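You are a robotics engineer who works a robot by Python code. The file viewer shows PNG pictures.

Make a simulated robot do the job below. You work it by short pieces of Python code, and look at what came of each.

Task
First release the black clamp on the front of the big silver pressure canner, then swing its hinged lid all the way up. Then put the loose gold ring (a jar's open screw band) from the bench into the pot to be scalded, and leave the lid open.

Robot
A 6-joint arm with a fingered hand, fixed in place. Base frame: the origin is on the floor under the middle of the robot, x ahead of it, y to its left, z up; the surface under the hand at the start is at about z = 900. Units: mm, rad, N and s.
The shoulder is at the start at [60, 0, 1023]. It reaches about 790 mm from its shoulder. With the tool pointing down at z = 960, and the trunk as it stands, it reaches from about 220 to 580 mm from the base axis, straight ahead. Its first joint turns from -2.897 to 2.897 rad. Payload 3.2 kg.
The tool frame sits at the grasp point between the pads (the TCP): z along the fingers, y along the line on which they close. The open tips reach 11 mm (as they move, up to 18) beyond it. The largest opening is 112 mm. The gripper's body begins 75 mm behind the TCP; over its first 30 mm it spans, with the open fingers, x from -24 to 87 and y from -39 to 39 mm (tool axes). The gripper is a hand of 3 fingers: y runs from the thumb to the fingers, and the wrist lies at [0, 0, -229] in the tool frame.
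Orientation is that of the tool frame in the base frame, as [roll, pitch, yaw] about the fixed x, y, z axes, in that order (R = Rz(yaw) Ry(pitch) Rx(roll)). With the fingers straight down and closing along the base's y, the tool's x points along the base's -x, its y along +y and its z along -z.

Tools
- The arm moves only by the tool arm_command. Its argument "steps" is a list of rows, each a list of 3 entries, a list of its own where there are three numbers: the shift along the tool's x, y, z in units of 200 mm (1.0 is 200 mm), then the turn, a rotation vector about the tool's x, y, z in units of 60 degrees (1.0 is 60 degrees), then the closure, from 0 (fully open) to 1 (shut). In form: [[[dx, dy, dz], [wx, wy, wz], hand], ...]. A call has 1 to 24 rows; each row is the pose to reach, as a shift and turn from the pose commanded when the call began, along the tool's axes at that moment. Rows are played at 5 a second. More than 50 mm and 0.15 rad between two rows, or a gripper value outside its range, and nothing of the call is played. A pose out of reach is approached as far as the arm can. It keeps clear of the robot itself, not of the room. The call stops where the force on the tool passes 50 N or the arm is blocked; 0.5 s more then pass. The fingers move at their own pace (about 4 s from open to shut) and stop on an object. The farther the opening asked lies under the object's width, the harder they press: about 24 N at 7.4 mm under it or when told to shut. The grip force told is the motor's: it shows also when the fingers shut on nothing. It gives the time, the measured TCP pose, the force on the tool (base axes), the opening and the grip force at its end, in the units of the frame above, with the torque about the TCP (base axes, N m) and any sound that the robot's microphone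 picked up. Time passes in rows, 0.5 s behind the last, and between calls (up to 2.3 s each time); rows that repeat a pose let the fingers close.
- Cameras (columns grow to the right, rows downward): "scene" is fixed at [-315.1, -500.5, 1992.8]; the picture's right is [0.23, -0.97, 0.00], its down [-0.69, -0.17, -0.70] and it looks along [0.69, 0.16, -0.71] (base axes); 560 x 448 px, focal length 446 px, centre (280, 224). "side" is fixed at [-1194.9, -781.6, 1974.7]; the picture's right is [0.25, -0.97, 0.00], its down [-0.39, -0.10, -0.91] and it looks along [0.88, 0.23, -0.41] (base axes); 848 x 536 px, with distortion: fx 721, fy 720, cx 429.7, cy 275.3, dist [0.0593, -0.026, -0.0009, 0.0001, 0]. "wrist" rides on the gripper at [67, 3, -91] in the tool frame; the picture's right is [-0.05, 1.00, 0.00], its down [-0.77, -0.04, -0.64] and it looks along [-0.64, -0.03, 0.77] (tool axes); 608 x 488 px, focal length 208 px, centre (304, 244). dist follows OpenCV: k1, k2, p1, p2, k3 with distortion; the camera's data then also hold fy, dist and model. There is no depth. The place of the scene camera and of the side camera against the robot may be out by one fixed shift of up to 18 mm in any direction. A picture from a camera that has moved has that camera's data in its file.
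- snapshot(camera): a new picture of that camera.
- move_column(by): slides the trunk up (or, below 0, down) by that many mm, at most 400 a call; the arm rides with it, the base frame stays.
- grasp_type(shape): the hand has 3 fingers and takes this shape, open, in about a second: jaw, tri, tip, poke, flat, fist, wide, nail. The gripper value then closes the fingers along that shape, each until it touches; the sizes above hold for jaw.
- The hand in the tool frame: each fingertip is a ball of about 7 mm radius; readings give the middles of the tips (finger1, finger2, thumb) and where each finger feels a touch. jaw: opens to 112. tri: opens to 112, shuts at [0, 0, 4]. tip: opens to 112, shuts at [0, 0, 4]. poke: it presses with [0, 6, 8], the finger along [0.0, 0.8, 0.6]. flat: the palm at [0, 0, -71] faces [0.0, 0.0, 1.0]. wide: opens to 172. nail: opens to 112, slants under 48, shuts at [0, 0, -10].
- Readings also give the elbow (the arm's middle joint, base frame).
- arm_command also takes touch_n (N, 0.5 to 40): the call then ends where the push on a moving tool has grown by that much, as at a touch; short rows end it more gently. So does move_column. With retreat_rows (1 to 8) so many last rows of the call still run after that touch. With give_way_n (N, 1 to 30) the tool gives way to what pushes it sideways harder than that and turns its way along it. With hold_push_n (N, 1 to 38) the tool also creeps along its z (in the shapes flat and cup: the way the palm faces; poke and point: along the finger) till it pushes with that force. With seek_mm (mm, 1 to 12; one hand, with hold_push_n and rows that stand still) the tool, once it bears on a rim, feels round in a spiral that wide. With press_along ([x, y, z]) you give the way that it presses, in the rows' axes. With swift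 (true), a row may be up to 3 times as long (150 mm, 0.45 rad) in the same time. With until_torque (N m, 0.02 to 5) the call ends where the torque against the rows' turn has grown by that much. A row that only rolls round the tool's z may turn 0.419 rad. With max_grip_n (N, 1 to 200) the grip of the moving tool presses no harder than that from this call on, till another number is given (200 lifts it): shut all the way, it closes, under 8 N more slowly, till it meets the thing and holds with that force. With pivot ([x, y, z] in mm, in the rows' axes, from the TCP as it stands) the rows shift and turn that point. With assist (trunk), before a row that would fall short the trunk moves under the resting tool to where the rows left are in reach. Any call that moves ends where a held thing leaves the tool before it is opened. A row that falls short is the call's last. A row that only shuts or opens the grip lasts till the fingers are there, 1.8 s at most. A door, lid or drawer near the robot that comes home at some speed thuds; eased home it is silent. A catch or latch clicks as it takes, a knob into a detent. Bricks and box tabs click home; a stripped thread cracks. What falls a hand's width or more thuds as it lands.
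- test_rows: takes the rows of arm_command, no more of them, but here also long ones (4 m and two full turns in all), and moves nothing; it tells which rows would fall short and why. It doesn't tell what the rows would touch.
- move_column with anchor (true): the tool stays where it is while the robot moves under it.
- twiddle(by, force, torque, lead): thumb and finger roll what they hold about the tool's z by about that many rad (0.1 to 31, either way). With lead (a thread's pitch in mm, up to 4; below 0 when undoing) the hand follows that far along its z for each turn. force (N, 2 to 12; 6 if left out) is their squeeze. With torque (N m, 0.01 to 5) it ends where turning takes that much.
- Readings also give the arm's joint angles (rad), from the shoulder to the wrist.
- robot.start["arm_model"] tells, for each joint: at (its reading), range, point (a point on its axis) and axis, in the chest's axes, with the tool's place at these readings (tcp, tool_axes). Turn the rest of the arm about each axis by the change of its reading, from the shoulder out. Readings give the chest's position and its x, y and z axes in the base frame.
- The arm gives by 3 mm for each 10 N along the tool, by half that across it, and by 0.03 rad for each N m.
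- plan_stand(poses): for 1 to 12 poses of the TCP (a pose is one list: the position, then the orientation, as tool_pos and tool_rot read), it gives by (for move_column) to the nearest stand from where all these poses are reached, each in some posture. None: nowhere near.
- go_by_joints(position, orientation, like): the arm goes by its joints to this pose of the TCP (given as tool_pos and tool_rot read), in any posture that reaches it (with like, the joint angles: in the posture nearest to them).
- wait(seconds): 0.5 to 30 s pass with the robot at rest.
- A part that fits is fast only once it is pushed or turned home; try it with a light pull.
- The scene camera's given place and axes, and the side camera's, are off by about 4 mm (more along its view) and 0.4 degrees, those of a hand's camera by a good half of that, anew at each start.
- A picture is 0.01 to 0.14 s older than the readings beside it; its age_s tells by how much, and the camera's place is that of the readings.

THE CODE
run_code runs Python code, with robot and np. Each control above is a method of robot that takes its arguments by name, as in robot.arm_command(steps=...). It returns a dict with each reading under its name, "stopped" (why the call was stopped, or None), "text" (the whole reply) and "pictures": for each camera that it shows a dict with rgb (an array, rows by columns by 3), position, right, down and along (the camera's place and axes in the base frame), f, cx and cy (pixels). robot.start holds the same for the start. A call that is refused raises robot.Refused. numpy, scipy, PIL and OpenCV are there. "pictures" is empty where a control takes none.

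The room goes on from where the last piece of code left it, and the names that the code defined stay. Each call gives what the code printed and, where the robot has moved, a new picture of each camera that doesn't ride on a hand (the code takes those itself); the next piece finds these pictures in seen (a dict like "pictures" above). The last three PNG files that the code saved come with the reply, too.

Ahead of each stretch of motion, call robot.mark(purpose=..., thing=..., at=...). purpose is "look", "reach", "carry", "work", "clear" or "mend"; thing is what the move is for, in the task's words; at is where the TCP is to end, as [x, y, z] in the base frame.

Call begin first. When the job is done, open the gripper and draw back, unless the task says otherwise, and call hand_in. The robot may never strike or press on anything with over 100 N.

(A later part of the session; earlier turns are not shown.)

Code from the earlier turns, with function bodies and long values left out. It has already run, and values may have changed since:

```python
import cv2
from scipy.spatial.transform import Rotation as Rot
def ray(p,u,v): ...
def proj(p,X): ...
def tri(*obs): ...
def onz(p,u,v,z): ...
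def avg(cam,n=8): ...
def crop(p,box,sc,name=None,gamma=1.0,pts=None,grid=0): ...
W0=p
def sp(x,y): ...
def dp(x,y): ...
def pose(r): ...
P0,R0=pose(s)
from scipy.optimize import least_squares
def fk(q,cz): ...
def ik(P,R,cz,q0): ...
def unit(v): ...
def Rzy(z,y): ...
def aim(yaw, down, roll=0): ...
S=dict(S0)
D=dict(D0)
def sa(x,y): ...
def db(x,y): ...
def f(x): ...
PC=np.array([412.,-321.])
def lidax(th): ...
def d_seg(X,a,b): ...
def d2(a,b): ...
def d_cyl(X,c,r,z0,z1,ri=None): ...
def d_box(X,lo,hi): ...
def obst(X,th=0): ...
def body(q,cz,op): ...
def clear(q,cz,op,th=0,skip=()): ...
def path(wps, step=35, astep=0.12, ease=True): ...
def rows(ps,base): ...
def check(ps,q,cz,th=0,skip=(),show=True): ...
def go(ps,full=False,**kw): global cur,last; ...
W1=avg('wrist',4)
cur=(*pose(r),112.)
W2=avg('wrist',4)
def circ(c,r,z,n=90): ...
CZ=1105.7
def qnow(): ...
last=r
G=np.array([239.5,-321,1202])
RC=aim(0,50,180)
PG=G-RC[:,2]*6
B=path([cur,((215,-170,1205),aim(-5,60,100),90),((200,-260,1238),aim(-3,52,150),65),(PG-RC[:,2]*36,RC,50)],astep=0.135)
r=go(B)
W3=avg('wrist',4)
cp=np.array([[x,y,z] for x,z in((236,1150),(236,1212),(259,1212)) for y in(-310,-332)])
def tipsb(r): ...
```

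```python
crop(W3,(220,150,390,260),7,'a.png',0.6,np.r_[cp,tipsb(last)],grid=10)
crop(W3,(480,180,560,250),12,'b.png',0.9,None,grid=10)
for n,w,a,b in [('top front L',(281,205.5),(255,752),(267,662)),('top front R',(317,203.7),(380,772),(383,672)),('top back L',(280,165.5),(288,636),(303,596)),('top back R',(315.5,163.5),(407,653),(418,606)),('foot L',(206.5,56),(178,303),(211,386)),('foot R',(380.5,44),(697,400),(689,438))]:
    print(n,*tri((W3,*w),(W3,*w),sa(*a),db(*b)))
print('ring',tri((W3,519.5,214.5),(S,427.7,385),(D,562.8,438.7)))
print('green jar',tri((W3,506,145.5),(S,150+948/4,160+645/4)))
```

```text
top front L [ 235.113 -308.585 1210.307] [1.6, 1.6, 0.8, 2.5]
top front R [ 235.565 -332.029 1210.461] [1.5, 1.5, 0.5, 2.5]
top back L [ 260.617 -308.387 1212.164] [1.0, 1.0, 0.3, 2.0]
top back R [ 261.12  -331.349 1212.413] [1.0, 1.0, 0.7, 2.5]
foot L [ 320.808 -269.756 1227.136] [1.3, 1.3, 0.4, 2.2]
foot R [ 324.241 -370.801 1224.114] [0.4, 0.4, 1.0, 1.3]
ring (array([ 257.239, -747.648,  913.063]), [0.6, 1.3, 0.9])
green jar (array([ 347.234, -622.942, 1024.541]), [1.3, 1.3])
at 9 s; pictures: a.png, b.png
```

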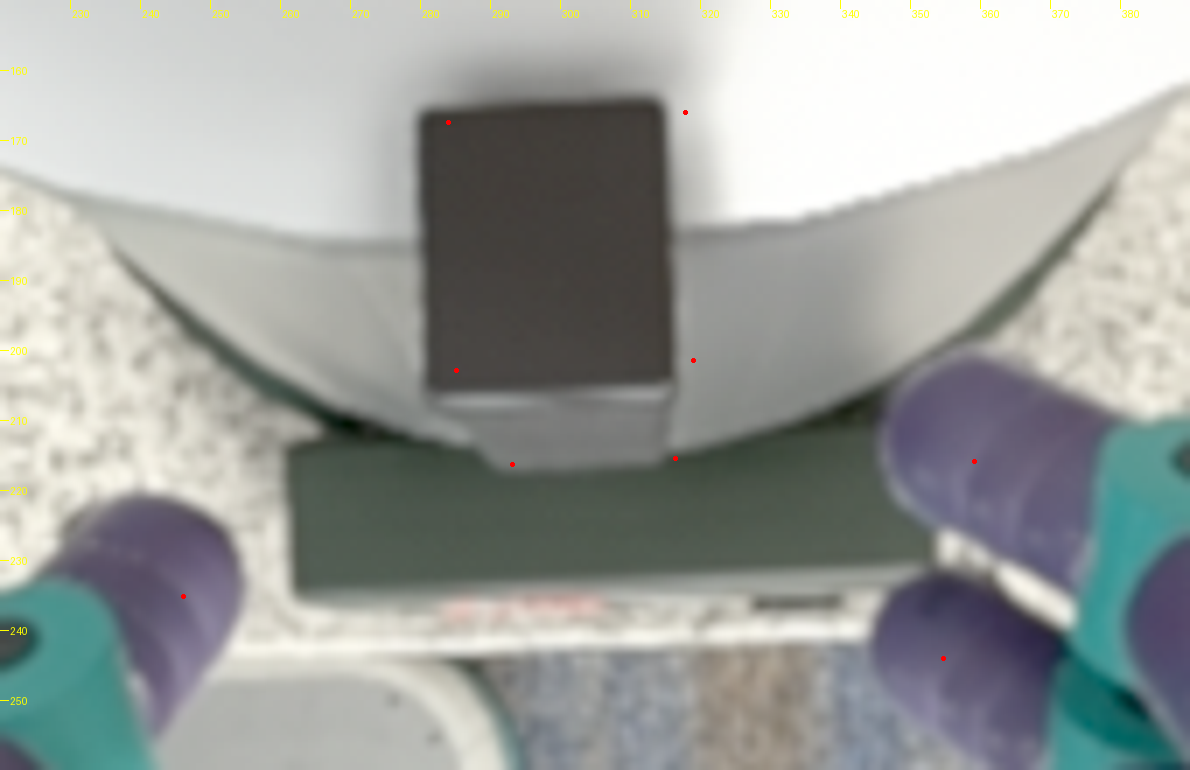

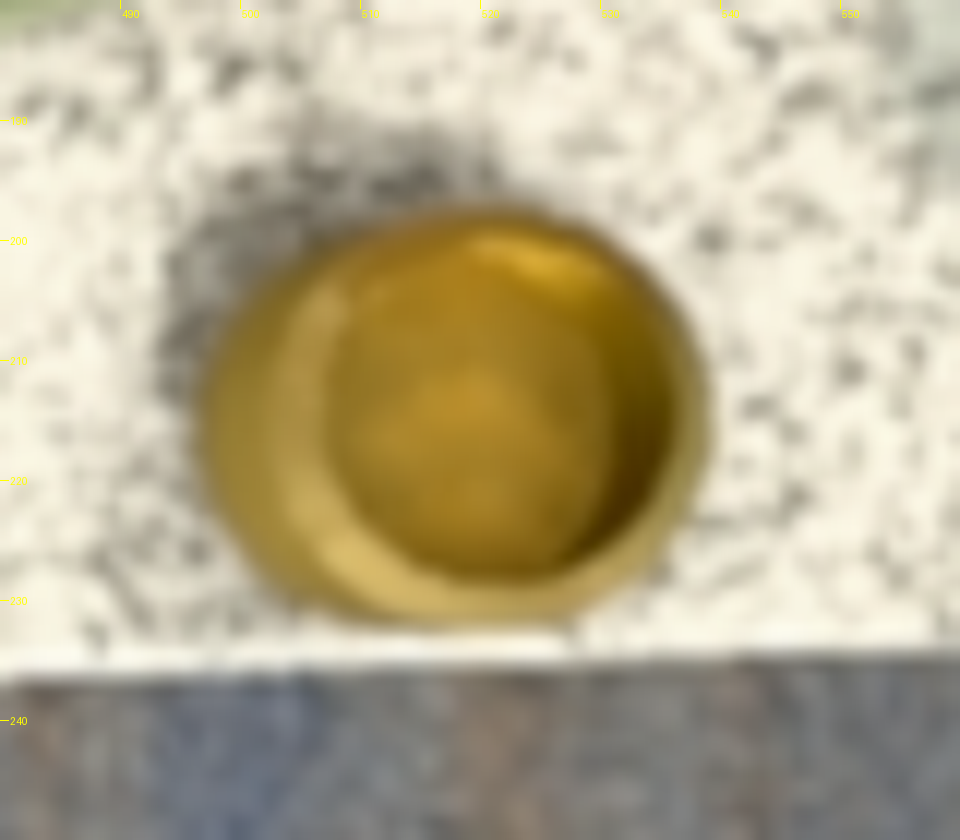

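```python
G=np.array([239.3,-321,1204.5]);PIN=np.array([4.7,-0.6,3.7])
def pinch(X,dn,o): 
    R=aim(0,dn,194.5);return (np.array(X)-R@PIN,R,o)
g=pinch(G,50,38)
ps=path([cur,g],step=14,astep=0.1)+[pinch(G,50,16)]
r=go(ps)
print(tipsb(r))
W4=avg('wrist',2)
crop(W4,(180,130,440,330),4,'a.png',0.6,tipsb(r),grid=20)
```

```text
t: 12.2
tool_pos: [234.5, -319.9, 1204.0]
tool_rot: [-2.941, -0.67, -0.317]
wrist_force: [0.1, 2.1, 0.6]
ft_torque: [-0.12, 0.05, -0.01]
gripper_width: 21.9
gripper_force: 19.4
shape: tip
fingertips: [[9.9, 14.3, 3.1], [-9.8, 15.6, 3.8], [0.2, -17.4, 3.0]]
touch: [[9.6, 9.9, 3.3], [-6.5, 14.2, 11.5], [0.7, -12.9, 2.7]]
joint angles: [1.487, 0.087, 0.0, 1.679, 0.218, 1.637, -0.307]
elbow: [65.8, -58.0, 1398.2]
joints allow a turn about the tool's z of: [3.316, -2.618]
trunk travel left (down, up): [-589.0, 1.0]
chest position: [-0.3, 0.0, 1105.7]
chest axes: [[1.0, 0.0001, 0.0], [-0.0001, 1.0, -0.0004], [0.0, 0.0004, 1.0]]
stopped: None | off [ 1.2  0.5 -0.3]
[[ 241.171 -336.187 1205.533]
 [ 226.703 -332.634 1192.559]
 [ 239.839 -303.077 1204.537]]
at 12 s; pictures: scene, side, a.png
```

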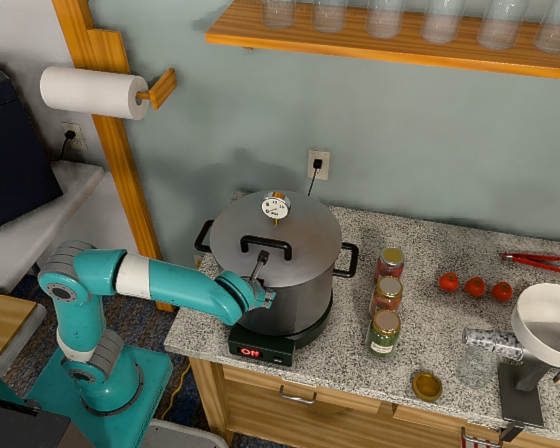

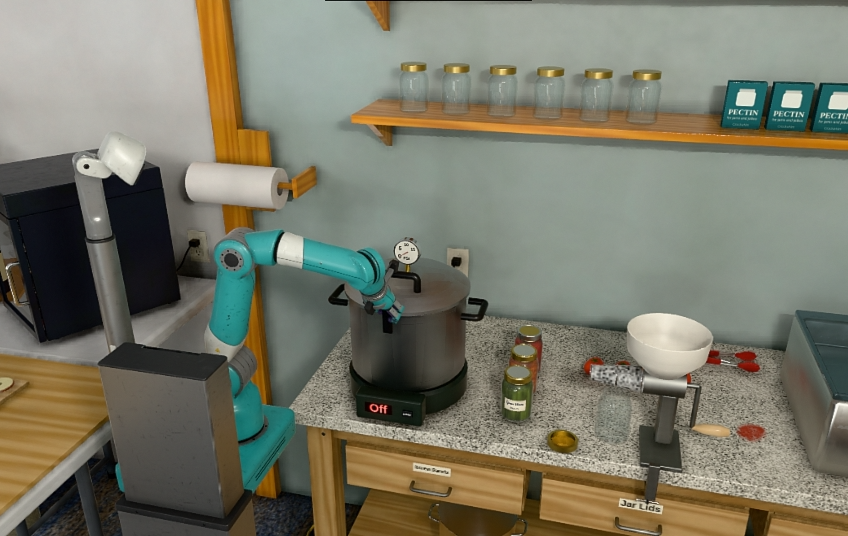

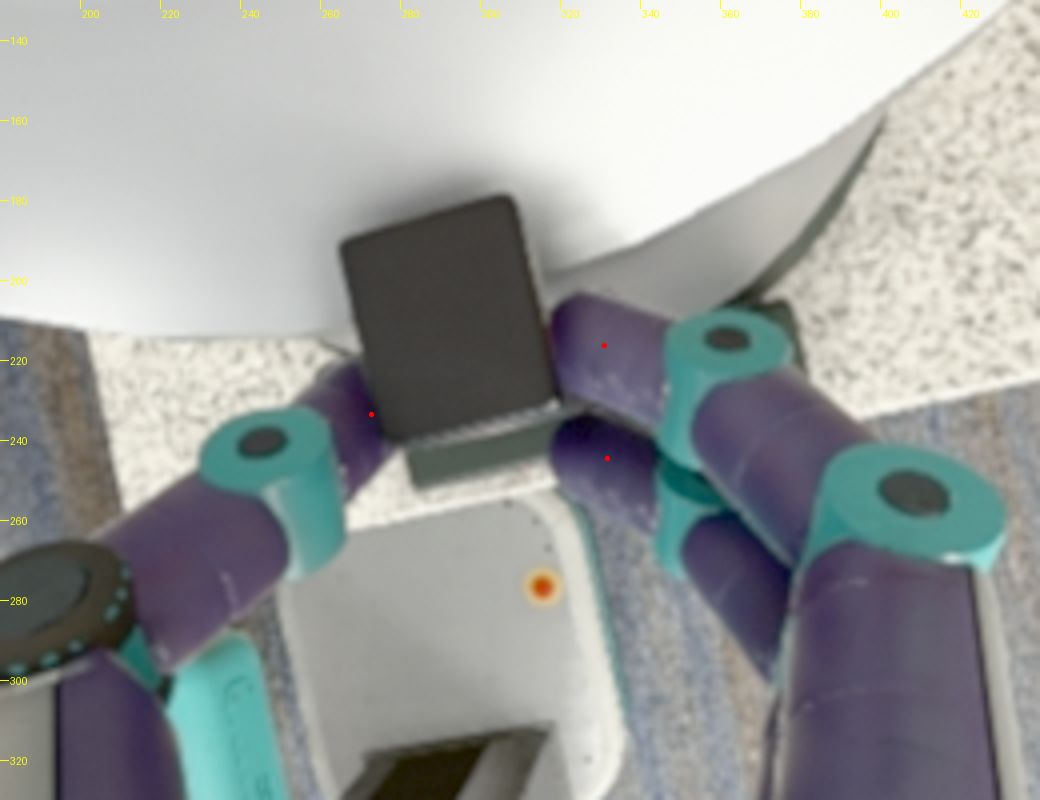

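```python
HC=np.array([238.5,-320.3,1153.]);G1=np.array([240.,-320.3,1204.7])
def carc(a,o=16):
    X=HC+Rot.from_euler('y',-a,degrees=True).apply(G1-HC);return pinch(X,50-a*0.5,o)
robot.mark(purpose='work',thing='black clamp',at=carc(90)[0].tolist())
r=go([carc(a) for a in (3,7,12,18,24,30)],touch_n=18)
print(tipsb(r))
W5=avg('wrist',2)
crop(W5,(180,130,440,330),4,'a.png',0.6,tipsb(r),grid=20)
crop(avg('side',3),(340,255,430,345),10,'b.png',0.6,grid=10)
```

```text
t: 14.0
tool_pos: [209.1, -319.3, 1197.2]
tool_rot: [-2.793, -0.915, -0.429]
wrist_force: [0.1, 2.0, 0.2]
ft_torque: [-0.02, 0.0, 0.0]
gripper_width: 19.2
gripper_force: 10.7
shape: tip
fingertips: [[9.8, 15.3, 3.9], [-9.8, 7.4, 1.6], [0.2, -17.4, 3.0]]
touch: [[8.7, 10.7, 4.1], -, [1.1, -11.3, 3.3]]
joint angles: [1.691, 0.115, 0.0, 1.847, 0.426, 1.737, -0.667]
elbow: [51.8, -66.2, 1394.7]
joints allow a turn about the tool's z of: [3.665, -2.269]
trunk travel left (down, up): [-589.0, 1.0]
chest position: [-0.1, 0.0, 1105.7]
chest axes: [[1.0, 0.0, -0.0002], [0.0, 1.0, -0.0004], [0.0002, 0.0004, 1.0]]
stopped: None | off [0.9 0.4 0.4]
[[ 215.516 -336.582 1199.545]
 [ 203.906 -323.971 1186.975]
 [ 214.188 -302.517 1199.263]]
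at 14 s; pictures: scene, side, a.png, b.png
```

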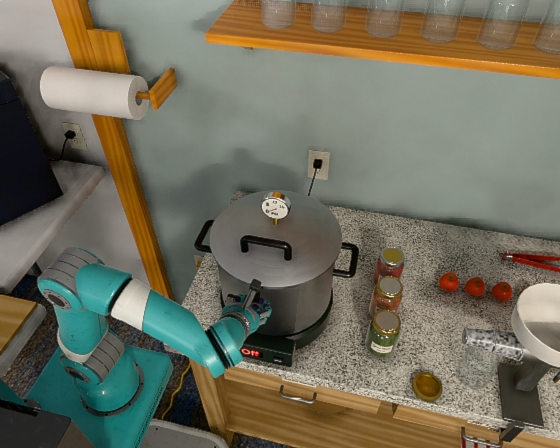

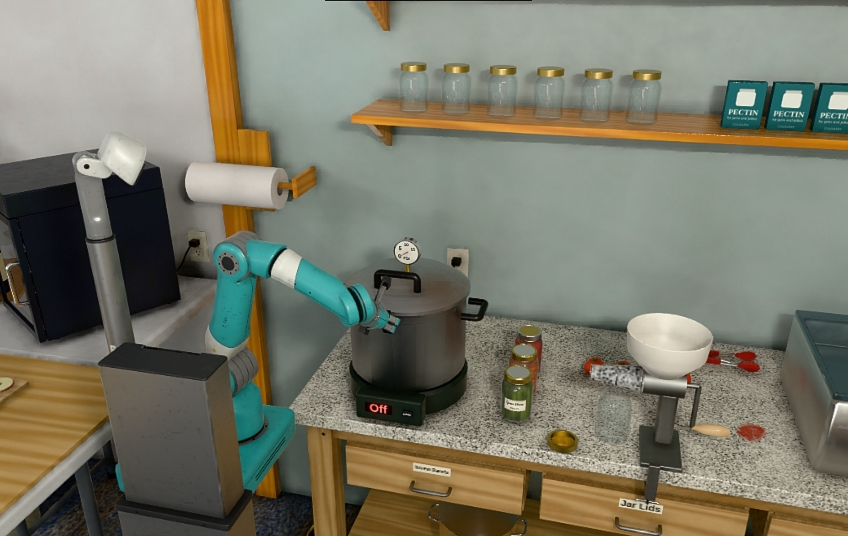

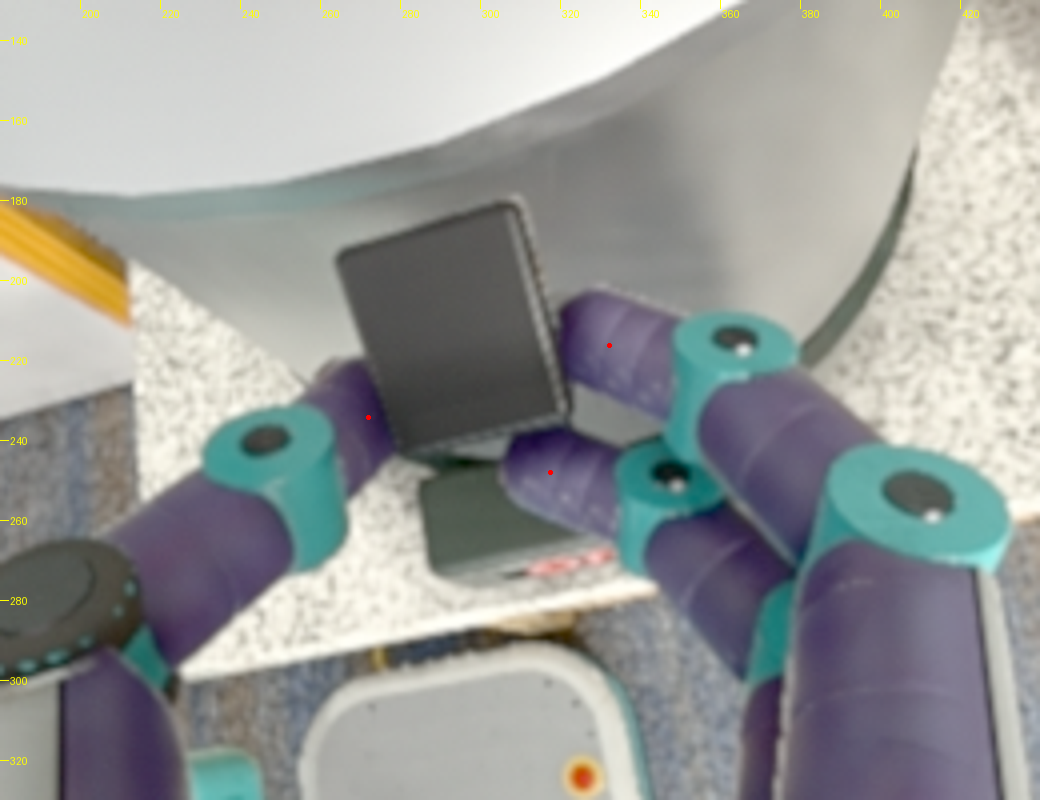

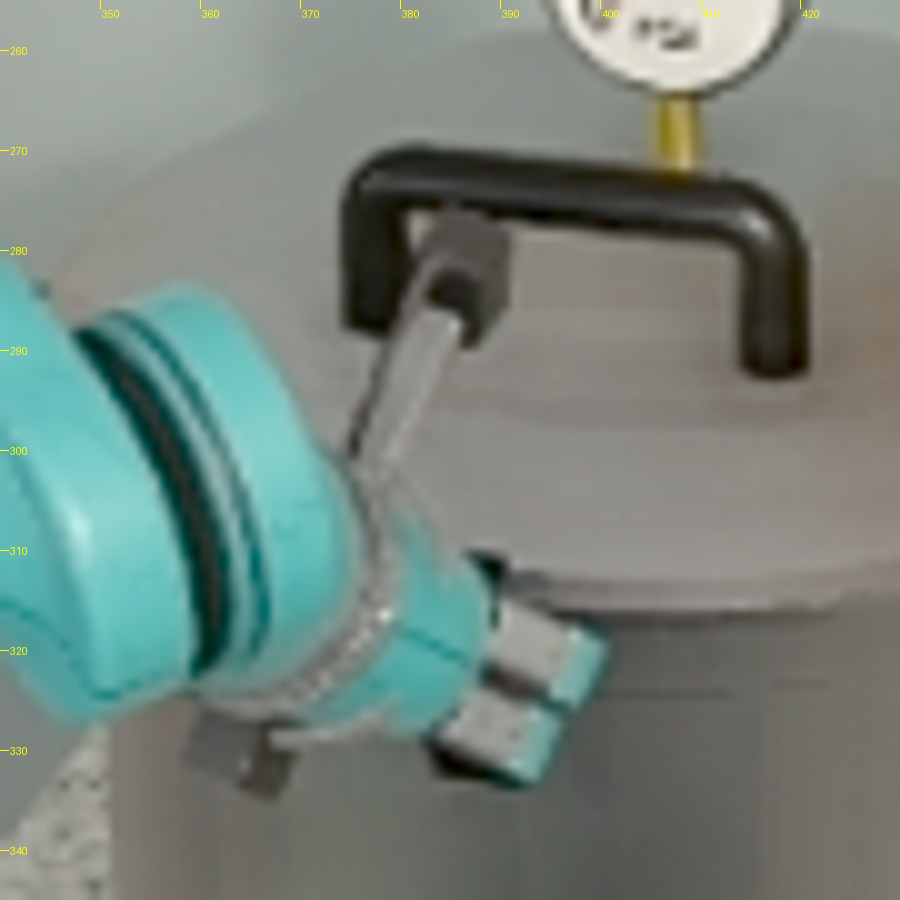

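```python
ps=[carc(a) for a in range(36,103,6)]
print(robot.test_rows(steps=rows(ps,cur))['text'])
r=go(ps,touch_n=4)
T=tipsb(r);print(T);m=(T[0]+T[2])/2-HC;print('angle',np.degrees(np.arctan2(-m[0],m[2])),np.linalg.norm(m))
W6=avg('wrist',2)
crop(W6,(130,60,490,330),3,'a.png',0.6,tipsb(r),grid=20)
D6=avg('side',3);S6=avg('scene',3)
crop(D6,(320,275,430,375),9,'b.png',0.6,grid=10)
```

```text
every row is in reach
fingertips at the last pose, as now bent (base frame): [[188.0, -338.0, 1144.0], [186.0, -325.0, 1127.0], [187.0, -304.0, 1143.0]]
t: 16.7
tool_pos: [184.1, -319.8, 1160.1]
tool_rot: [-2.203, -1.258, -0.966]
wrist_force: [0.8, 2.9, 0.8]
ft_torque: [-0.01, -0.04, -0.03]
gripper_width: 17.5
gripper_force: 5.5
shape: tip
fingertips: [[9.8, 15.3, 3.9], [-9.8, 11.5, 2.7], [0.0, -16.3, 4.2]]
touch: [[8.2, 10.7, 4.1], -, [1.7, -12.2, 4.5]]
joint angles: [1.876, 0.351, 0.0, 2.051, 0.56, 2.004, -1.279]
elbow: [21.7, -129.2, 1372.5]
joints allow a turn about the tool's z of: [4.189, -1.745]
trunk travel left (down, up): [-589.0, 1.0]
chest position: [-0.3, -0.1, 1105.7]
chest axes: [[1.0, 0.0, 0.0], [0.0, 1.0, -0.0003], [0.0, 0.0003, 1.0]]
heard: click
stopped in row 10: the force on the tool changed by as much as was asked; the commanded pose now lies on the row's line, as far along as the tool got
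stopped: stopped in row 10: the force on the tool changed by as much as was asked; the commanded pose now lies on the row's line, as far along as the tool got | off [ 0.1 -0.1 21.1]
[[ 188.89  -337.097 1164.917]
 [ 184.469 -328.455 1147.43 ]
 [ 189.039 -304.047 1163.383]]
angle 77.31471694610283 50.77546641401069
at 17 s; pictures: scene, side, a.png, b.png
```

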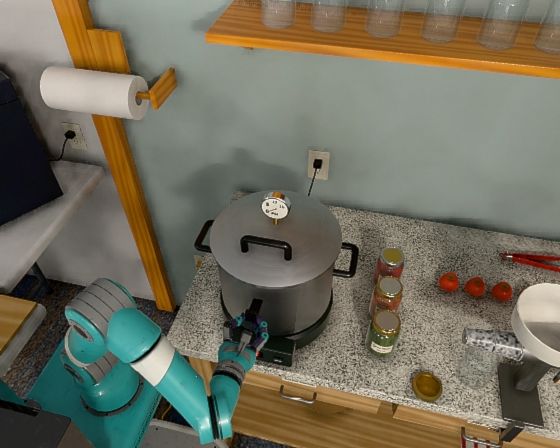

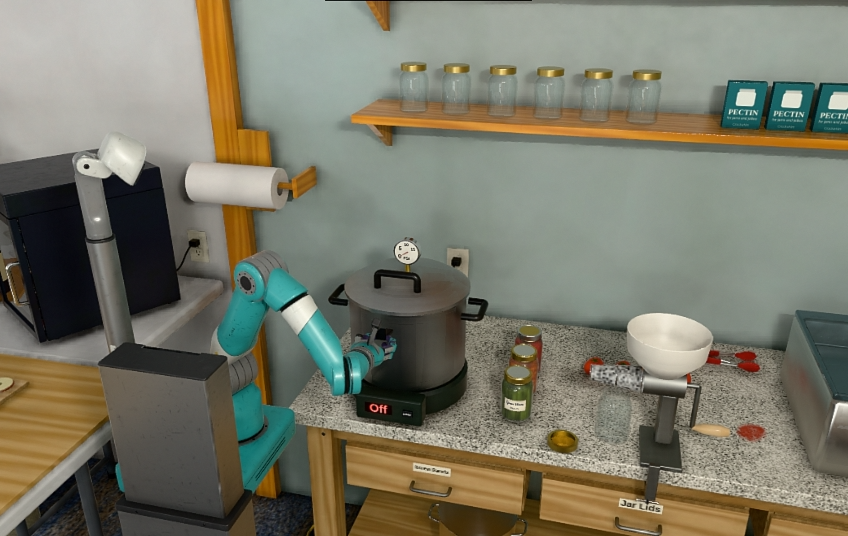

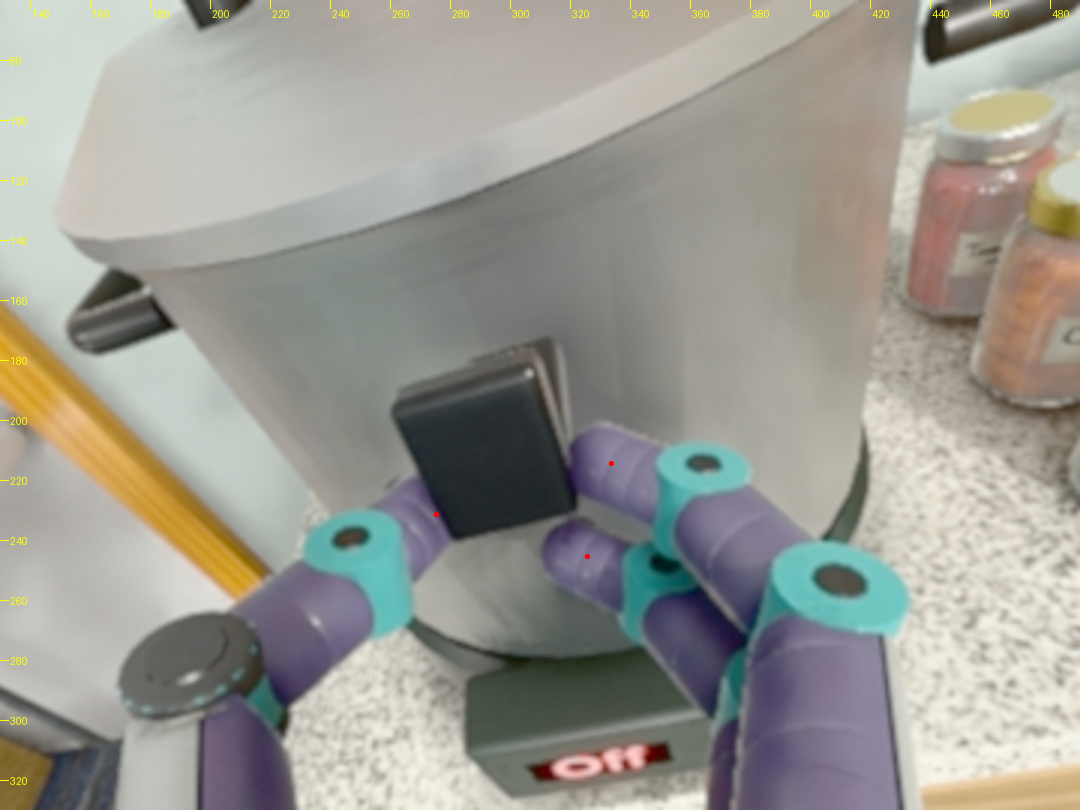

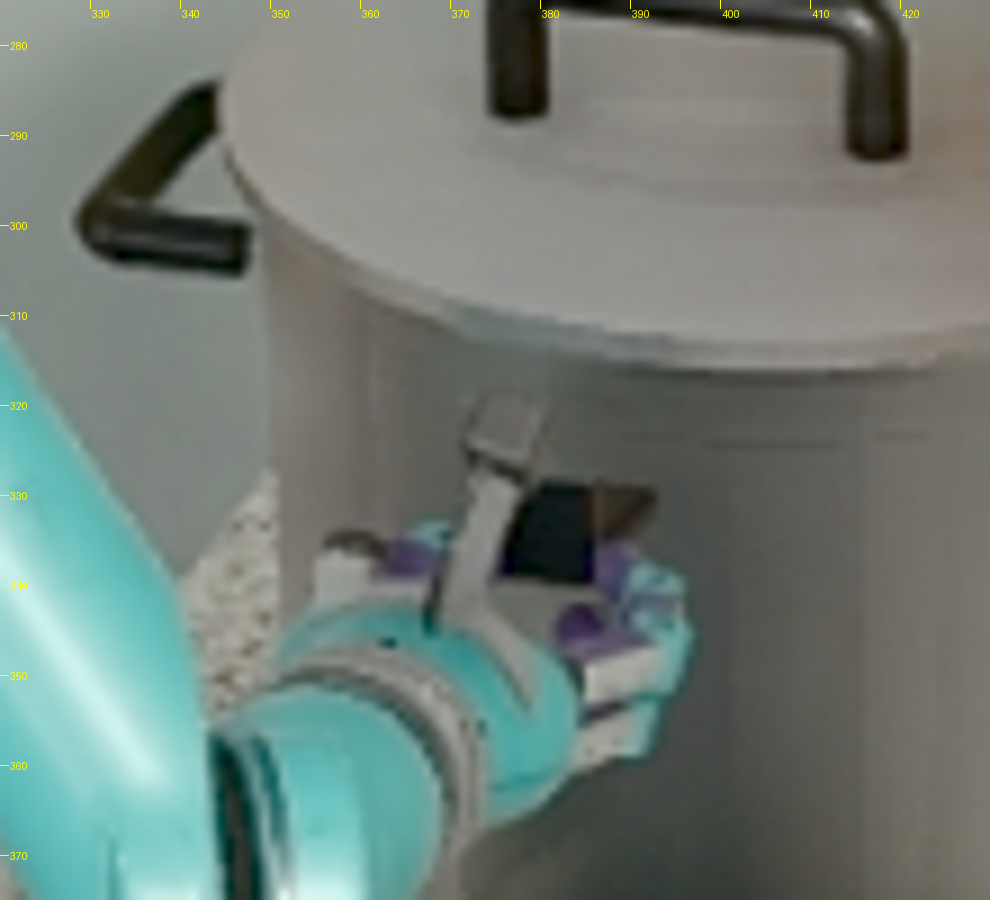

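```python
Pm,Rm=pose(last)
# clamp angle from hook-face corners
obs6=[(130+x/3,60+y/3) for x,y in [(456,538),(576,509),(394,412),(532,372)]]
obs5=[(180+x/4,130+y/4) for x,y in [(398,452),(566,410),(338,260),(515,203)]]
c0=np.array([[235.1,-308.6,1211.5],[235.1,-331.6,1211.5],[260.6,-308.6,1211.5],[260.6,-331.6,1211.5]])
def f(x):
    h=np.array([x[0],0,x[1]]);o=[]
    for W,ob,a in((W6,obs6,x[2]),(W5,obs5,x[3])):
        o.append((proj(W,h+Rot.from_euler('y',-a,degrees=True).apply(c0-h))-ob).ravel())
    return np.r_[np.concatenate(o),0.3*(x[0]-239)]
r=least_squares(f,[239,1153,75,30]);print(r.x,np.round(r.fun,1))
# finger joints in tool frame
def toolpt(W,P,R,u,v,x):
    o,d=ray(W,u,v);o=R.T@(o-P);d=R.T@d;return np.round(o+d*(x-o[0])/d[0],1)
for n,u,v,x in [('f1 pip',893,525,20),('f1 dip',873,436,19),('f1 knuckle',820,790,20),('th pip',338,575,11),('th dip',347,486,9),('palm',604,790,22)]:
    print(n,toolpt(W0,P0,R0,u/2,v/2,x))
# lid band edges
top6=[(56,218),(100,240),(170,238),(250,220),(400,178),(550,120),(700,55),(790,10)]
bot6=[(125,269),(190,268),(250,256),(400,216),(550,160),(700,92),(830,15)]
top3=[(160,20),(175,100),(232,198),(330,295),(430,345),(530,368),(680,360),(780,322),(875,268),(980,148),(1020,70)]
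top2=[(238,385),(246,376),(260,366.5),(280,353),(298,343.5)]
bot2=[(244,367),(258,357),(278,343),(298,332.5)]
bot1=[(450,402.5),(470,392),(490,381),(505,371)];top1=[(452,423),(470,412),(490,401),(519.5,377)]
def f(x):
    cx,cy,rad,zt,zb=x;o=[]
    for W,L,z in [(W6,[(130+a/3,60+b/3) for a,b in top6],zt),(W6,[(130+a/3,60+b/3) for a,b in bot6],zb),(W3,[(a/2,b/2) for a,b in top3[:4]+top3[-4:]],zt),(W2,top2,zt),(W2,bot2,zb),(W1,top1,zt),(W1,bot1,zb)]:
        C=circ((cx,cy),rad,z,721);ok=(C-W['position'])@W['along']>20;uv=proj(W,C[ok])
        for p in L:
            d=np.linalg.norm(uv-p,axis=1);i=min(max(d.argmin(),1),len(uv)-2);t=unit(uv[i+1]-uv[i-1]);e=np.array(p)-uv[i];o.append(t[0]*e[1]-t[1]*e[0])
    return o
r=least_squares(f,[412,-321,163,1201,1192]);print(r.x,np.round(r.fun,1))
```

```text
[ 232.9   1158.002   84.192   32.186] [-0.6  0.2  3.3 -1.  -1.8  0.8  3.8 -1.1  1.8  0.1  3.6 -0.2  0.6 -1.2
  2.5 -0.7 -1.8]
f1 pip [ 20.   44.8 -44.5]
f1 dip [ 19.   54.6 -18.8]
f1 knuckle [ 20.   21.3 -77.5]
th pip [ 11.  -45.  -43.3]
th dip [  9.  -57.9 -15.8]
palm [ 22.    1.8 -77.8]
[ 411.103 -319.454  160.672 1199.521 1191.866] [-0.6 -0.6  0.4 -0.   1.1  1.   2.1  2.7 -0.1  0.3 -0.5 -0.5 -0.9 -0.9
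 -2.4 -0.9  2.3  0.4  0.6 -1.9  0.6  0.1  0.5 -0.1 -0.3 -1.6 -1.1 -1.6
  1.1 -0.3  0.2 -0.4 -2.1 -0.7 -0.9  0.9  0.6  0.9  1.   1.6]
at 17 s; pictures: none, as the robot has not moved
```

```python
robot.mark(purpose='clear',thing='black clamp',at=cur[0].tolist())
r=robot.grasp_type(shape='wide');print(r['text']);last=r
cur=(*pose(r),172.)
W7=avg('wrist',2);P7,R7=pose(r)
crop(W7,(0,0,608,488),2,'a.png',0.7,tipsb(r),grid=50)
P3,R3=np.array([212.7,-321.3,1233.6]),Rot.from_euler('xyz',[-3.137,-0.699,-0.003]).as_matrix()
for n,u,v,x in [('f1 pip',873,519,20),('f1 dip',787,431,19),('th pip',335,575,11),('th dip',437,484,9)]:
    print(48,n,toolpt(W3,P3,R3,u/2,v/2,x))
P5,R5=np.array([209.1,-319.3,1197.2]),Rot.from_euler('xyz',[-2.793,-0.915,-0.429]).as_matrix()
for n,u,v,x in [('f1 pip',920,497,20),('f1 dip',735,340,19),('th pip',65,712,11),('th dip',265,438,9)]:
    print(19,n,toolpt(W5,P5,R5,180+u/4,130+v/4,x))
# small box opposite the camera
o,d=ray(D,340+24.5,255+76);o=R5.T@(o-P5);d=R5.T@d;print('box',o+d*(0-o[1])/d[1])
P2,R2=np.array([254.5,-102.9,1181.7]),Rot.from_euler('xyz',[2.832,0.166,1.945]).as_matrix()
print('box',R2.T@(tri((S,168,248),(D,309,274))[0]-P2),'cam',R2.T@(tri((S,114,261),(D,260,282))[0]-P2))
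# dome profile from the silhouette in W1 / W6
for W,L in [(W1,[(519,378),(512,393),(505,410),(498,426),(490,437),(480,445),(473,451)]),(W6,[(130+a/3,60+b/3) for a,b in [(60,195),(80,135),(100,80),(115,58),(150,40),(190,22)]])]:
    for u,v in L:
        o,d=ray(W,u,v);ts=np.arange(50,600,1.);X=o+ts[:,None]*d;rr=np.linalg.norm(X[:,:2]-[411,-320],axis=1)
        h=X[:,2]-np.interp(rr,[0,60,103,120,161,300],[1236,1233,1226,1220,1200,1100]);i=h.argmin();print(round(rr[i]),round(X[i,2],1),round(h[i],1),end=' | ')
    print()
```

```text
t: 17.6
tool_pos: [184.8, -320.5, 1159.4]
tool_rot: [-2.201, -1.259, -0.966]
wrist_force: [0.3, -0.4, 0.0]
ft_torque: [-0.01, 0.01, 0.01]
gripper_width: 168.9
gripper_force: 0.1
shape: wide
fingertips: [[10.0, 89.2, -13.9], [-10.4, 89.9, -13.4], [0.7, -88.6, -14.5]]
joint angles: [1.876, 0.353, 0.0, 2.049, 0.56, 2.004, -1.279]
elbow: [20.6, -127.4, 1369.5]
trunk travel left (down, up): [-589.0, 1.0]
chest position: [-0.4, -0.5, 1105.7]
chest axes: [[1.0, -0.0001, 0.0001], [0.0001, 1.0, 0.0], [-0.0001, 0.0, 1.0]]
48 f1 pip [ 20.   44.8 -40.7]
48 f1 dip [ 19.   40.6 -11.9]
48 th pip [ 11.  -47.9 -41.7]
48 th dip [  9.  -38.9 -13.6]
19 f1 pip [ 20.   36.3 -37.7]
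19 f1 dip [ 19.   27.1 -10.7]
19 th pip [ 11.  -34.3 -50. ]
19 th dip [  9.  -26.6 -12.1]
box [-37.877   0.    -89.336]
box [-34.313  12.776 -92.336] cam [  78.089    2.458 -106.982]
159 1200.0 -0.9 | 147 1207.4 0.5 | 134 1215.8 2.7 | 121 1223.8 4.5 | 120 1225.1 5.0 | 107 1228.9 4.3 | 103 1230.1 4.1 | 
160 1200.4 -0.1 | 141 1212.6 2.8 | 125 1222.7 4.9 | 117 1225.5 4.5 | 105 1225.6 0.1 | 94 1224.4 -3.1 |
at 18 s; pictures: scene, side, a.png
```

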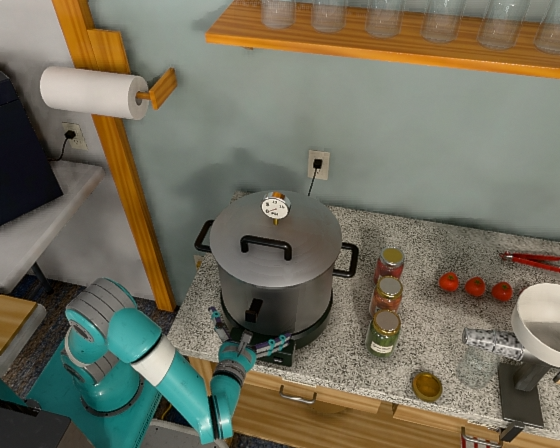

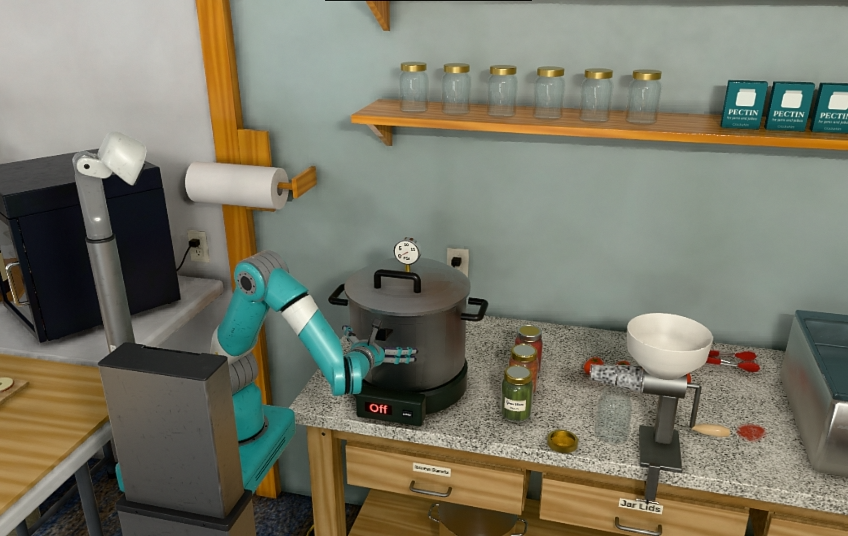

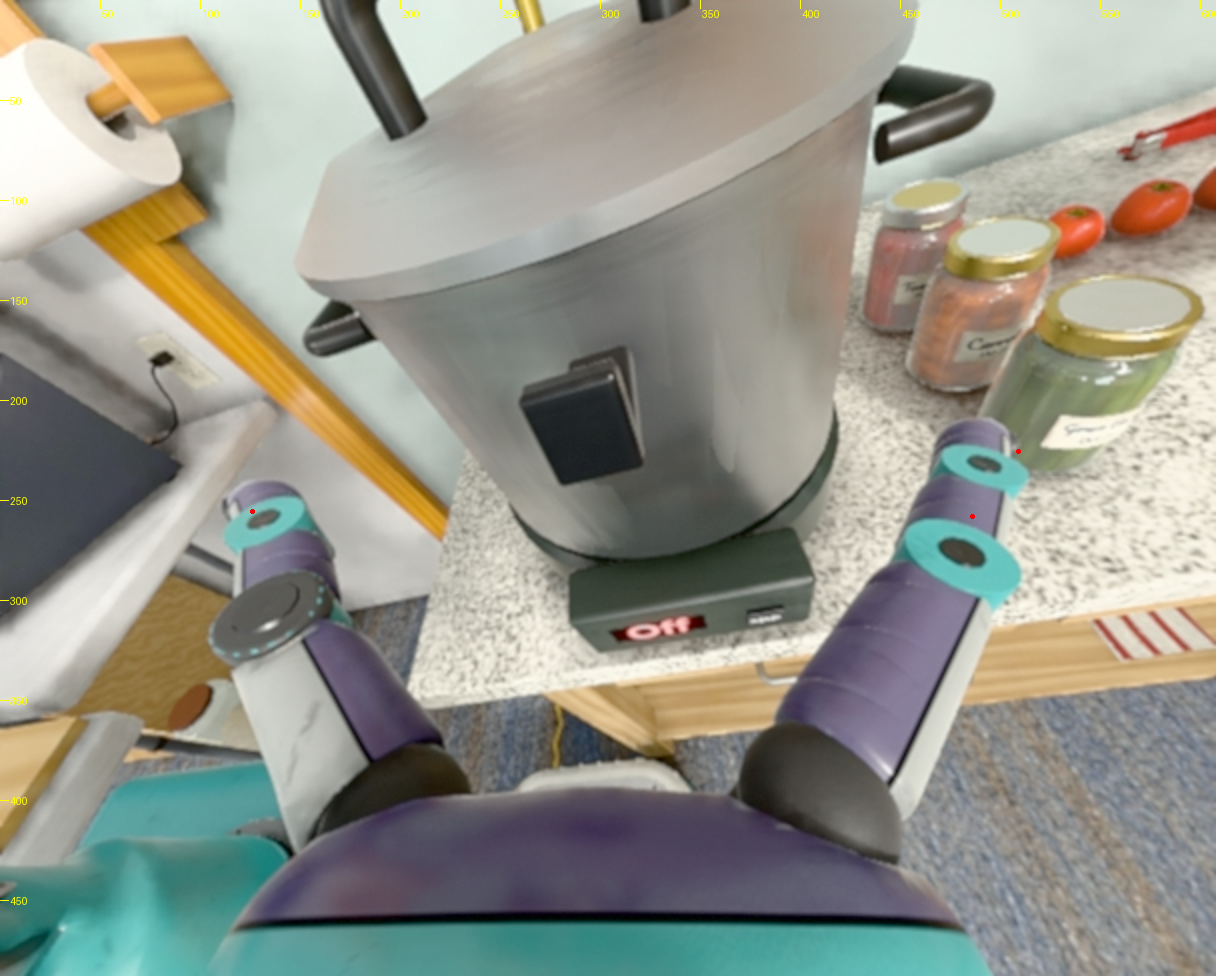

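```python
for n,u,v,x in [('f1 pip',961,553,20),('f1 dip',984,463,19),('th pip',272,613,11),('th dip',262,518,9)]:
    print(169,n,toolpt(W7,P7,R7,u/2,v/2,x))
PC=np.array([411.,-320.]);HINGE=np.array([574.,-320.,1193.]);CL=[(176,-333,1148),(243,-308,1190)]
FO=[0,19,48,112,172]
FJ=np.array([[[30,-41],[20,-13],[7.5,4]],[[36,-42],[27,-13],[16.5,3.7]],[[46,-42],[40,-14],[31,3.7]],[[45,-44],[56,-18],[62.5,4]],[[57,-54],[76,-35],[93,-18]]],float)
def fj(op): return np.array([[np.interp(op,FO,FJ[:,i,k]) for k in(0,1)] for i in range(3)])
def body(q,cz,op):
    P,R,pt=fk(q,cz);B=[]
    def seg(nm,a,b,r0,r1,n=8):
        for t in np.linspace(0,1,n): B.append((nm,a+(b-a)*t,r0+(r1-r0)*t))
    T=lambda *v:P+R@np.array(v,float)
    seg('upper',pt[1],pt[3],58,58,12);seg('fore',pt[3],pt[4],55,45);seg('fore',pt[4],pt[5],45,50)
    seg('wrist',pt[5],T(0,0,-150),45,34);seg('palm',T(0,0,-150),T(0,0,-125),34,34,2)
    for z in(-110,-96): seg('palm',T(0,-15,z),T(0,15,z),25,25,3)
    seg('cam',T(30,0,-110),T(76,3,-102),12,19,4);seg('box',T(-36,0,-92),T(-36,0,-92),15,15,1)
    F=np.r_[[[22,-77]],fj(op)];rad=[11,10,8.5,7]
    for x,sg in((10,1),(-10,1),(0,-1)):
        for i in range(3): seg('thumb' if sg<0 else 'fing',T(x,sg*F[i,0],F[i,1]),T(x,sg*F[i+1,0],F[i+1,1]),rad[i],rad[i+1],7)
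    return B
_ob=obst
def lidco(X,th):
    u,w,n=lidax(th);X=np.atleast_2d(X);return np.stack([(X-HINGE)@u,(X-HINGE)@w,(X-HINGE)@n],1)
def unlid(X,th):  # where the point would be with the lid shut
    L=lidco(X,th);return HINGE+L*[-1,1,1]
def obst2(X,th=0):
    o=_ob(X,th);Y=unlid(X,th);rr=np.linalg.norm(Y[:,:2]-PC,axis=1)
    poly=np.array([[-50,1191.5],[161,1191.5],[161,1200],[122,1224],[103,1228],[60,1234],[0,1237],[-50,1237]],np.float32)
    o['lid']=np.array([-cv2.pointPolygonTest(poly,(float(a),float(b)),True) for a,b in zip(rr,Y[:,2])])
    a,b,c,d,e,f=[(322,y,z) for y,z in((-270,1226),(-270,1255),(-280,1265),(-361,1265),(-371,1255),(-371,1226))]
    o['handle']=np.min([d_seg(Y,*k) for k in((a,b),(b,c),(c,d),(d,e),(e,f))],0)-7.5
    o['gauge']=d_box(Y,(398,-353,1236),(425,-288,1322))
    o['pot']=np.minimum(o['pot'],d_cyl(X,PC,160,1180,1190,144))
    return o
obst=obst2
def hook(X,yaw,dn,op,th=0,roll=270):
    R=aim(yaw,dn,roll);t=fj(op)[2];P=np.array(X,float)-R@[0,-t[0],t[1]]
    Q=Rot.from_euler('y',th,degrees=True).as_matrix();return (HINGE+Q@(P-HINGE),Q@R,op)
hk=hook((337,-303,1245),-18,42,172);pre=hook((290,-288,1250),-18,42,172)
E=path([cur,((165,-300,1185),aim(-5,22,212),172),((178,-262,1192),aim(-12,35,248),172),pre],step=25,astep=0.135)
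qE=check(E,qnow(),CZ)
qH=check(path([pre,hk],step=10),qE,CZ)
print(robot.test_rows(steps=rows(E,cur))['text'])
```

```text
169 f1 pip [ 20.   48.6 -50.7]
169 f1 dip [ 19.   66.8 -29.3]
169 th pip [ 11.  -54.5 -51.2]
169 th dip [  9.  -73.7 -26.3]
0 [ 181. -318. 1163.] [ 1.89  0.32  2.06  0.56  1.99 -1.22] err 0.0 [(52, 'clamp', 'thumb'), (89, 'lid', 'thumb'), (90, 'pot', 'thumb')]
1 [ 174. -313. 1171.] [ 1.91  0.26  2.07  0.54  1.96 -1.08] err 0.0 [(57, 'clamp', 'fing'), (92, 'lid', 'thumb'), (94, 'pot', 'thumb')]
2 [ 167. -306. 1180.] [ 1.93  0.18  2.07  0.52  1.93 -0.89] err 0.0 [(59, 'clamp', 'fing'), (96, 'lid', 'thumb'), (100, 'pot', 'thumb')]
3 [ 165. -299. 1185.] [ 1.93  0.11  2.08  0.5   1.88 -0.71] err 0.0 [(60, 'clamp', 'fing'), (96, 'lid', 'thumb'), (101, 'pot', 'thumb')]
4 [ 166. -291. 1187.] [ 1.94  0.05  2.12  0.51  1.84 -0.54] err 0.0 [(58, 'clamp', 'fing'), (94, 'lid', 'thumb'), (100, 'pot', 'thumb')]
5 [ 167. -282. 1189.] [ 1.93 -0.01  2.15  0.51  1.8  -0.37] err 0.0 [(57, 'clamp', 'fing'), (92, 'lid', 'thumb'), (99, 'pot', 'thumb')]
6 [ 169. -274. 1191.] [ 1.93 -0.08  2.18  0.51  1.76 -0.19] err 0.0 [(59, 'clamp', 'fing'), (90, 'lid', 'thumb'), (98, 'pot', 'thumb')]
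7 [ 172. -267. 1191.] [ 1.91 -0.13  2.19  0.5   1.72 -0.01] err 0.0 [(61, 'clamp', 'fing'), (87, 'lid', 'thumb'), (95, 'pot', 'thumb')]
8 [ 176. -263. 1192.] [ 1.88 -0.17  2.2   0.49  1.68  0.19] err 0.0 [(63, 'clamp', 'fing'), (83, 'lid', 'thumb'), (92, 'pot', 'thumb')]
9 [ 182. -262. 1191.] [ 1.83 -0.2   2.2   0.5   1.61  0.39] err 0.0 [(64, 'clamp', 'fing'), (77, 'lid', 'thumb'), (86, 'pot', 'thumb')]
10 [ 196. -264. 1187.] [ 1.75 -0.22  2.22  0.54  1.49  0.62] err 0.0 [(58, 'clamp', 'fing'), (63, 'lid', 'thumb'), (69, 'handle', 'thumb')]
11 [ 217. -267. 1179.] [ 1.62 -0.23  2.23  0.6   1.33  0.87] err 0.0 [(43, 'lid', 'thumb'), (44, 'handle', 'thumb'), (48, 'clamp', 'fing')]
12 [ 235. -271. 1172.] [ 1.52 -0.23  2.23  0.63  1.21  1.07] err 0.0 [(26, 'lid', 'thumb'), (27, 'handle', 'thumb'), (41, 'clamp', 'fing')]
13 [ 244. -273. 1169.] [ 1.47 -0.22  2.23  0.65  1.15  1.17] err 0.0 [(19, 'lid', 'thumb'), (21, 'handle', 'thumb'), (35, 'clamp', 'cam')]
0 [ 247. -274. 1169.] [ 1.46 -0.21  2.22  0.65  1.14  1.18] err 0.0 [(18, 'handle', 'thumb'), (18, 'lid', 'thumb'), (33, 'clamp', 'cam')]
1 [ 253. -276. 1168.] [ 1.43 -0.2   2.22  0.67  1.11  1.2 ] err 0.0 [(13, 'handle', 'thumb'), (16, 'lid', 'thumb'), (29, 'clamp', 'cam')]
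2 [ 263. -279. 1167.] [ 1.39 -0.18  2.21  0.68  1.07  1.23] err 0.0 [(7, 'handle', 'thumb'), (13, 'lid', 'thumb'), (25, 'clamp', 'cam')]
3 [ 272. -282. 1166.] [ 1.36 -0.17  2.2   0.7   1.04  1.26] err 0.0 [(4, 'handle', 'thumb'), (11, 'lid', 'thumb'), (23, 'clamp', 'cam')]
4 [ 281. -285. 1165.] [ 1.32 -0.15  2.18  0.71  1.    1.29] err 0.0 [(4, 'handle', 'thumb'), (9, 'lid', 'thumb'), (22, 'clamp', 'cam')]
5 [ 287. -287. 1164.] [ 1.3  -0.14  2.17  0.72  0.98  1.31] err 0.0 [(5, 'handle', 'thumb'), (7, 'lid', 'thumb'), (21, 'clamp', 'cam')]
6 [ 291. -288. 1164.] [ 1.28 -0.13  2.17  0.73  0.97  1.32] err 0.0 [(5, 'handle', 'thumb'), (6, 'lid', 'thumb'), (21, 'clamp', 'cam')]
every row is in reach
fingertips at the last pose, as now bent (base frame): [[173.0, -260.0, 1112.0], [179.0, -241.0, 1112.0], [289.0, -288.0, 1246.0]]
at 18 s; pictures: scene, side
```

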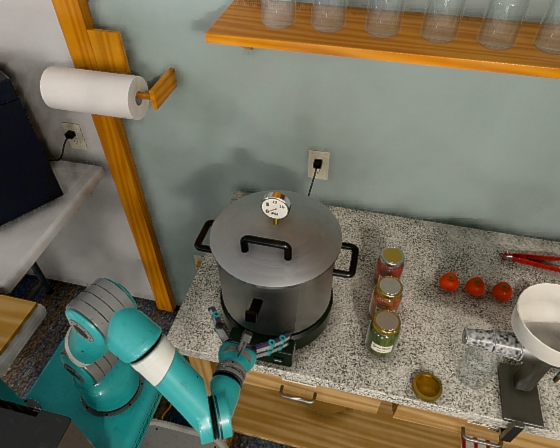

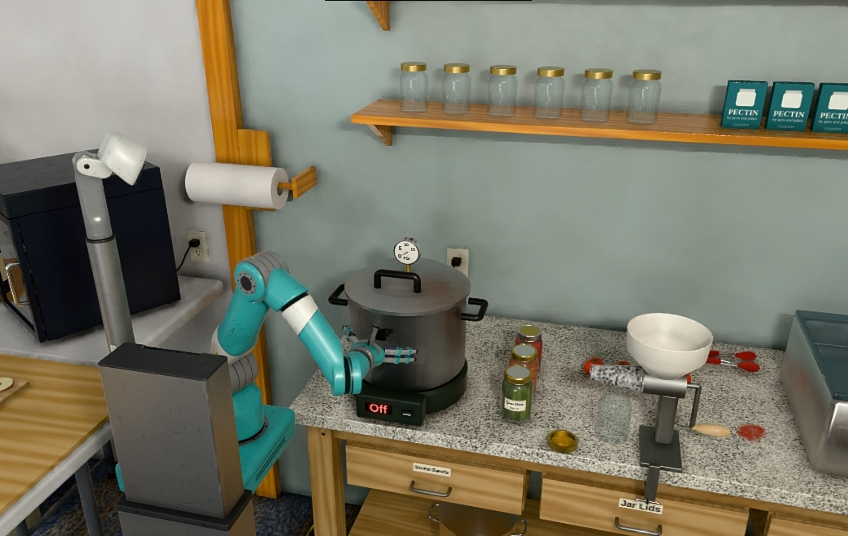

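```python
FJ[4]=[[52,-51],[71,-30],[89,-14.3]]
OMAX=172.
def rows(ps,base):
    Pb,Rb=base[:2]
    return [[(Rb.T@(P-Pb)/200).tolist(),(Rot.from_matrix(Rb.T@R).as_rotvec()/(np.pi/3)).tolist(),float(np.clip(1-o/OMAX,0,1))] for P,R,o in ps]
hk=hook((337,-303,1245),-18,43,172);pre=hook((295,-289.5,1248),-18,43,172)
E=path([cur,((176,-300,1178),aim(-5,22,213),172),((195,-272,1180),aim(-12,35,248),172),pre],step=25,astep=0.135)
qE=qnow();m=99
for p in E:
    qE,e=ik(p[0],p[1],CZ,qE);m=min(m,clear(qE,CZ,172)[0][0])
print(m);assert m>10
robot.mark(purpose='reach',thing='hinged lid',at=hk[0].tolist())
r=go(E);print(tipsb(r))
W8=avg('wrist',3);D8=avg('side',3);S8=avg('scene',3)
hp=np.array([(322,y,z) for y,z in((-270,1227),(-280,1265),(-320,1265),(-361,1265),(-371,1227))])
crop(W8,(0,0,608,488),2,'a.png',0.7,np.r_[tipsb(r),hp],grid=50)
crop(D8,(340,250,430,330),10,'b.png',0.7,np.r_[tipsb(r),hp],grid=10)
crop(S8,(215,225,305,305),10,'c.png',0.7,np.r_[tipsb(r),hp],grid=10)
```

```text
16
t: 20.8
tool_pos: [246.1, -273.6, 1175.0]
tool_rot: [-2.321, 0.003, -1.89]
wrist_force: [0.4, -0.6, 1.1]
ft_torque: [0.02, -0.02, -0.01]
gripper_width: 172.1
gripper_force: 0.0
shape: wide
fingertips: [[9.9, 92.4, -15.8], [-10.3, 92.5, -17.3], [-0.2, -92.1, -18.3]]
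joint angles: [1.449, -0.218, 0.0, 2.192, 0.602, 1.155, 1.236]
elbow: [56.0, 29.5, 1400.8]
joints allow a turn about the tool's z of: [1.745, -4.189]
trunk travel left (down, up): [-589.0, 1.0]
chest position: [-0.4, -0.3, 1105.7]
chest axes: [[1.0, 0.0, 0.0001], [0.0, 1.0, -0.0001], [-0.0001, 0.0001, 1.0]]
stopped: None | off [-1.1  0.4  1.8]
[[ 172.257 -259.442 1118.148]
 [ 177.489 -239.899 1119.158]
 [ 292.997 -289.141 1254.853]]
at 21 s; pictures: scene, side, a.png, b.png, c.png
```

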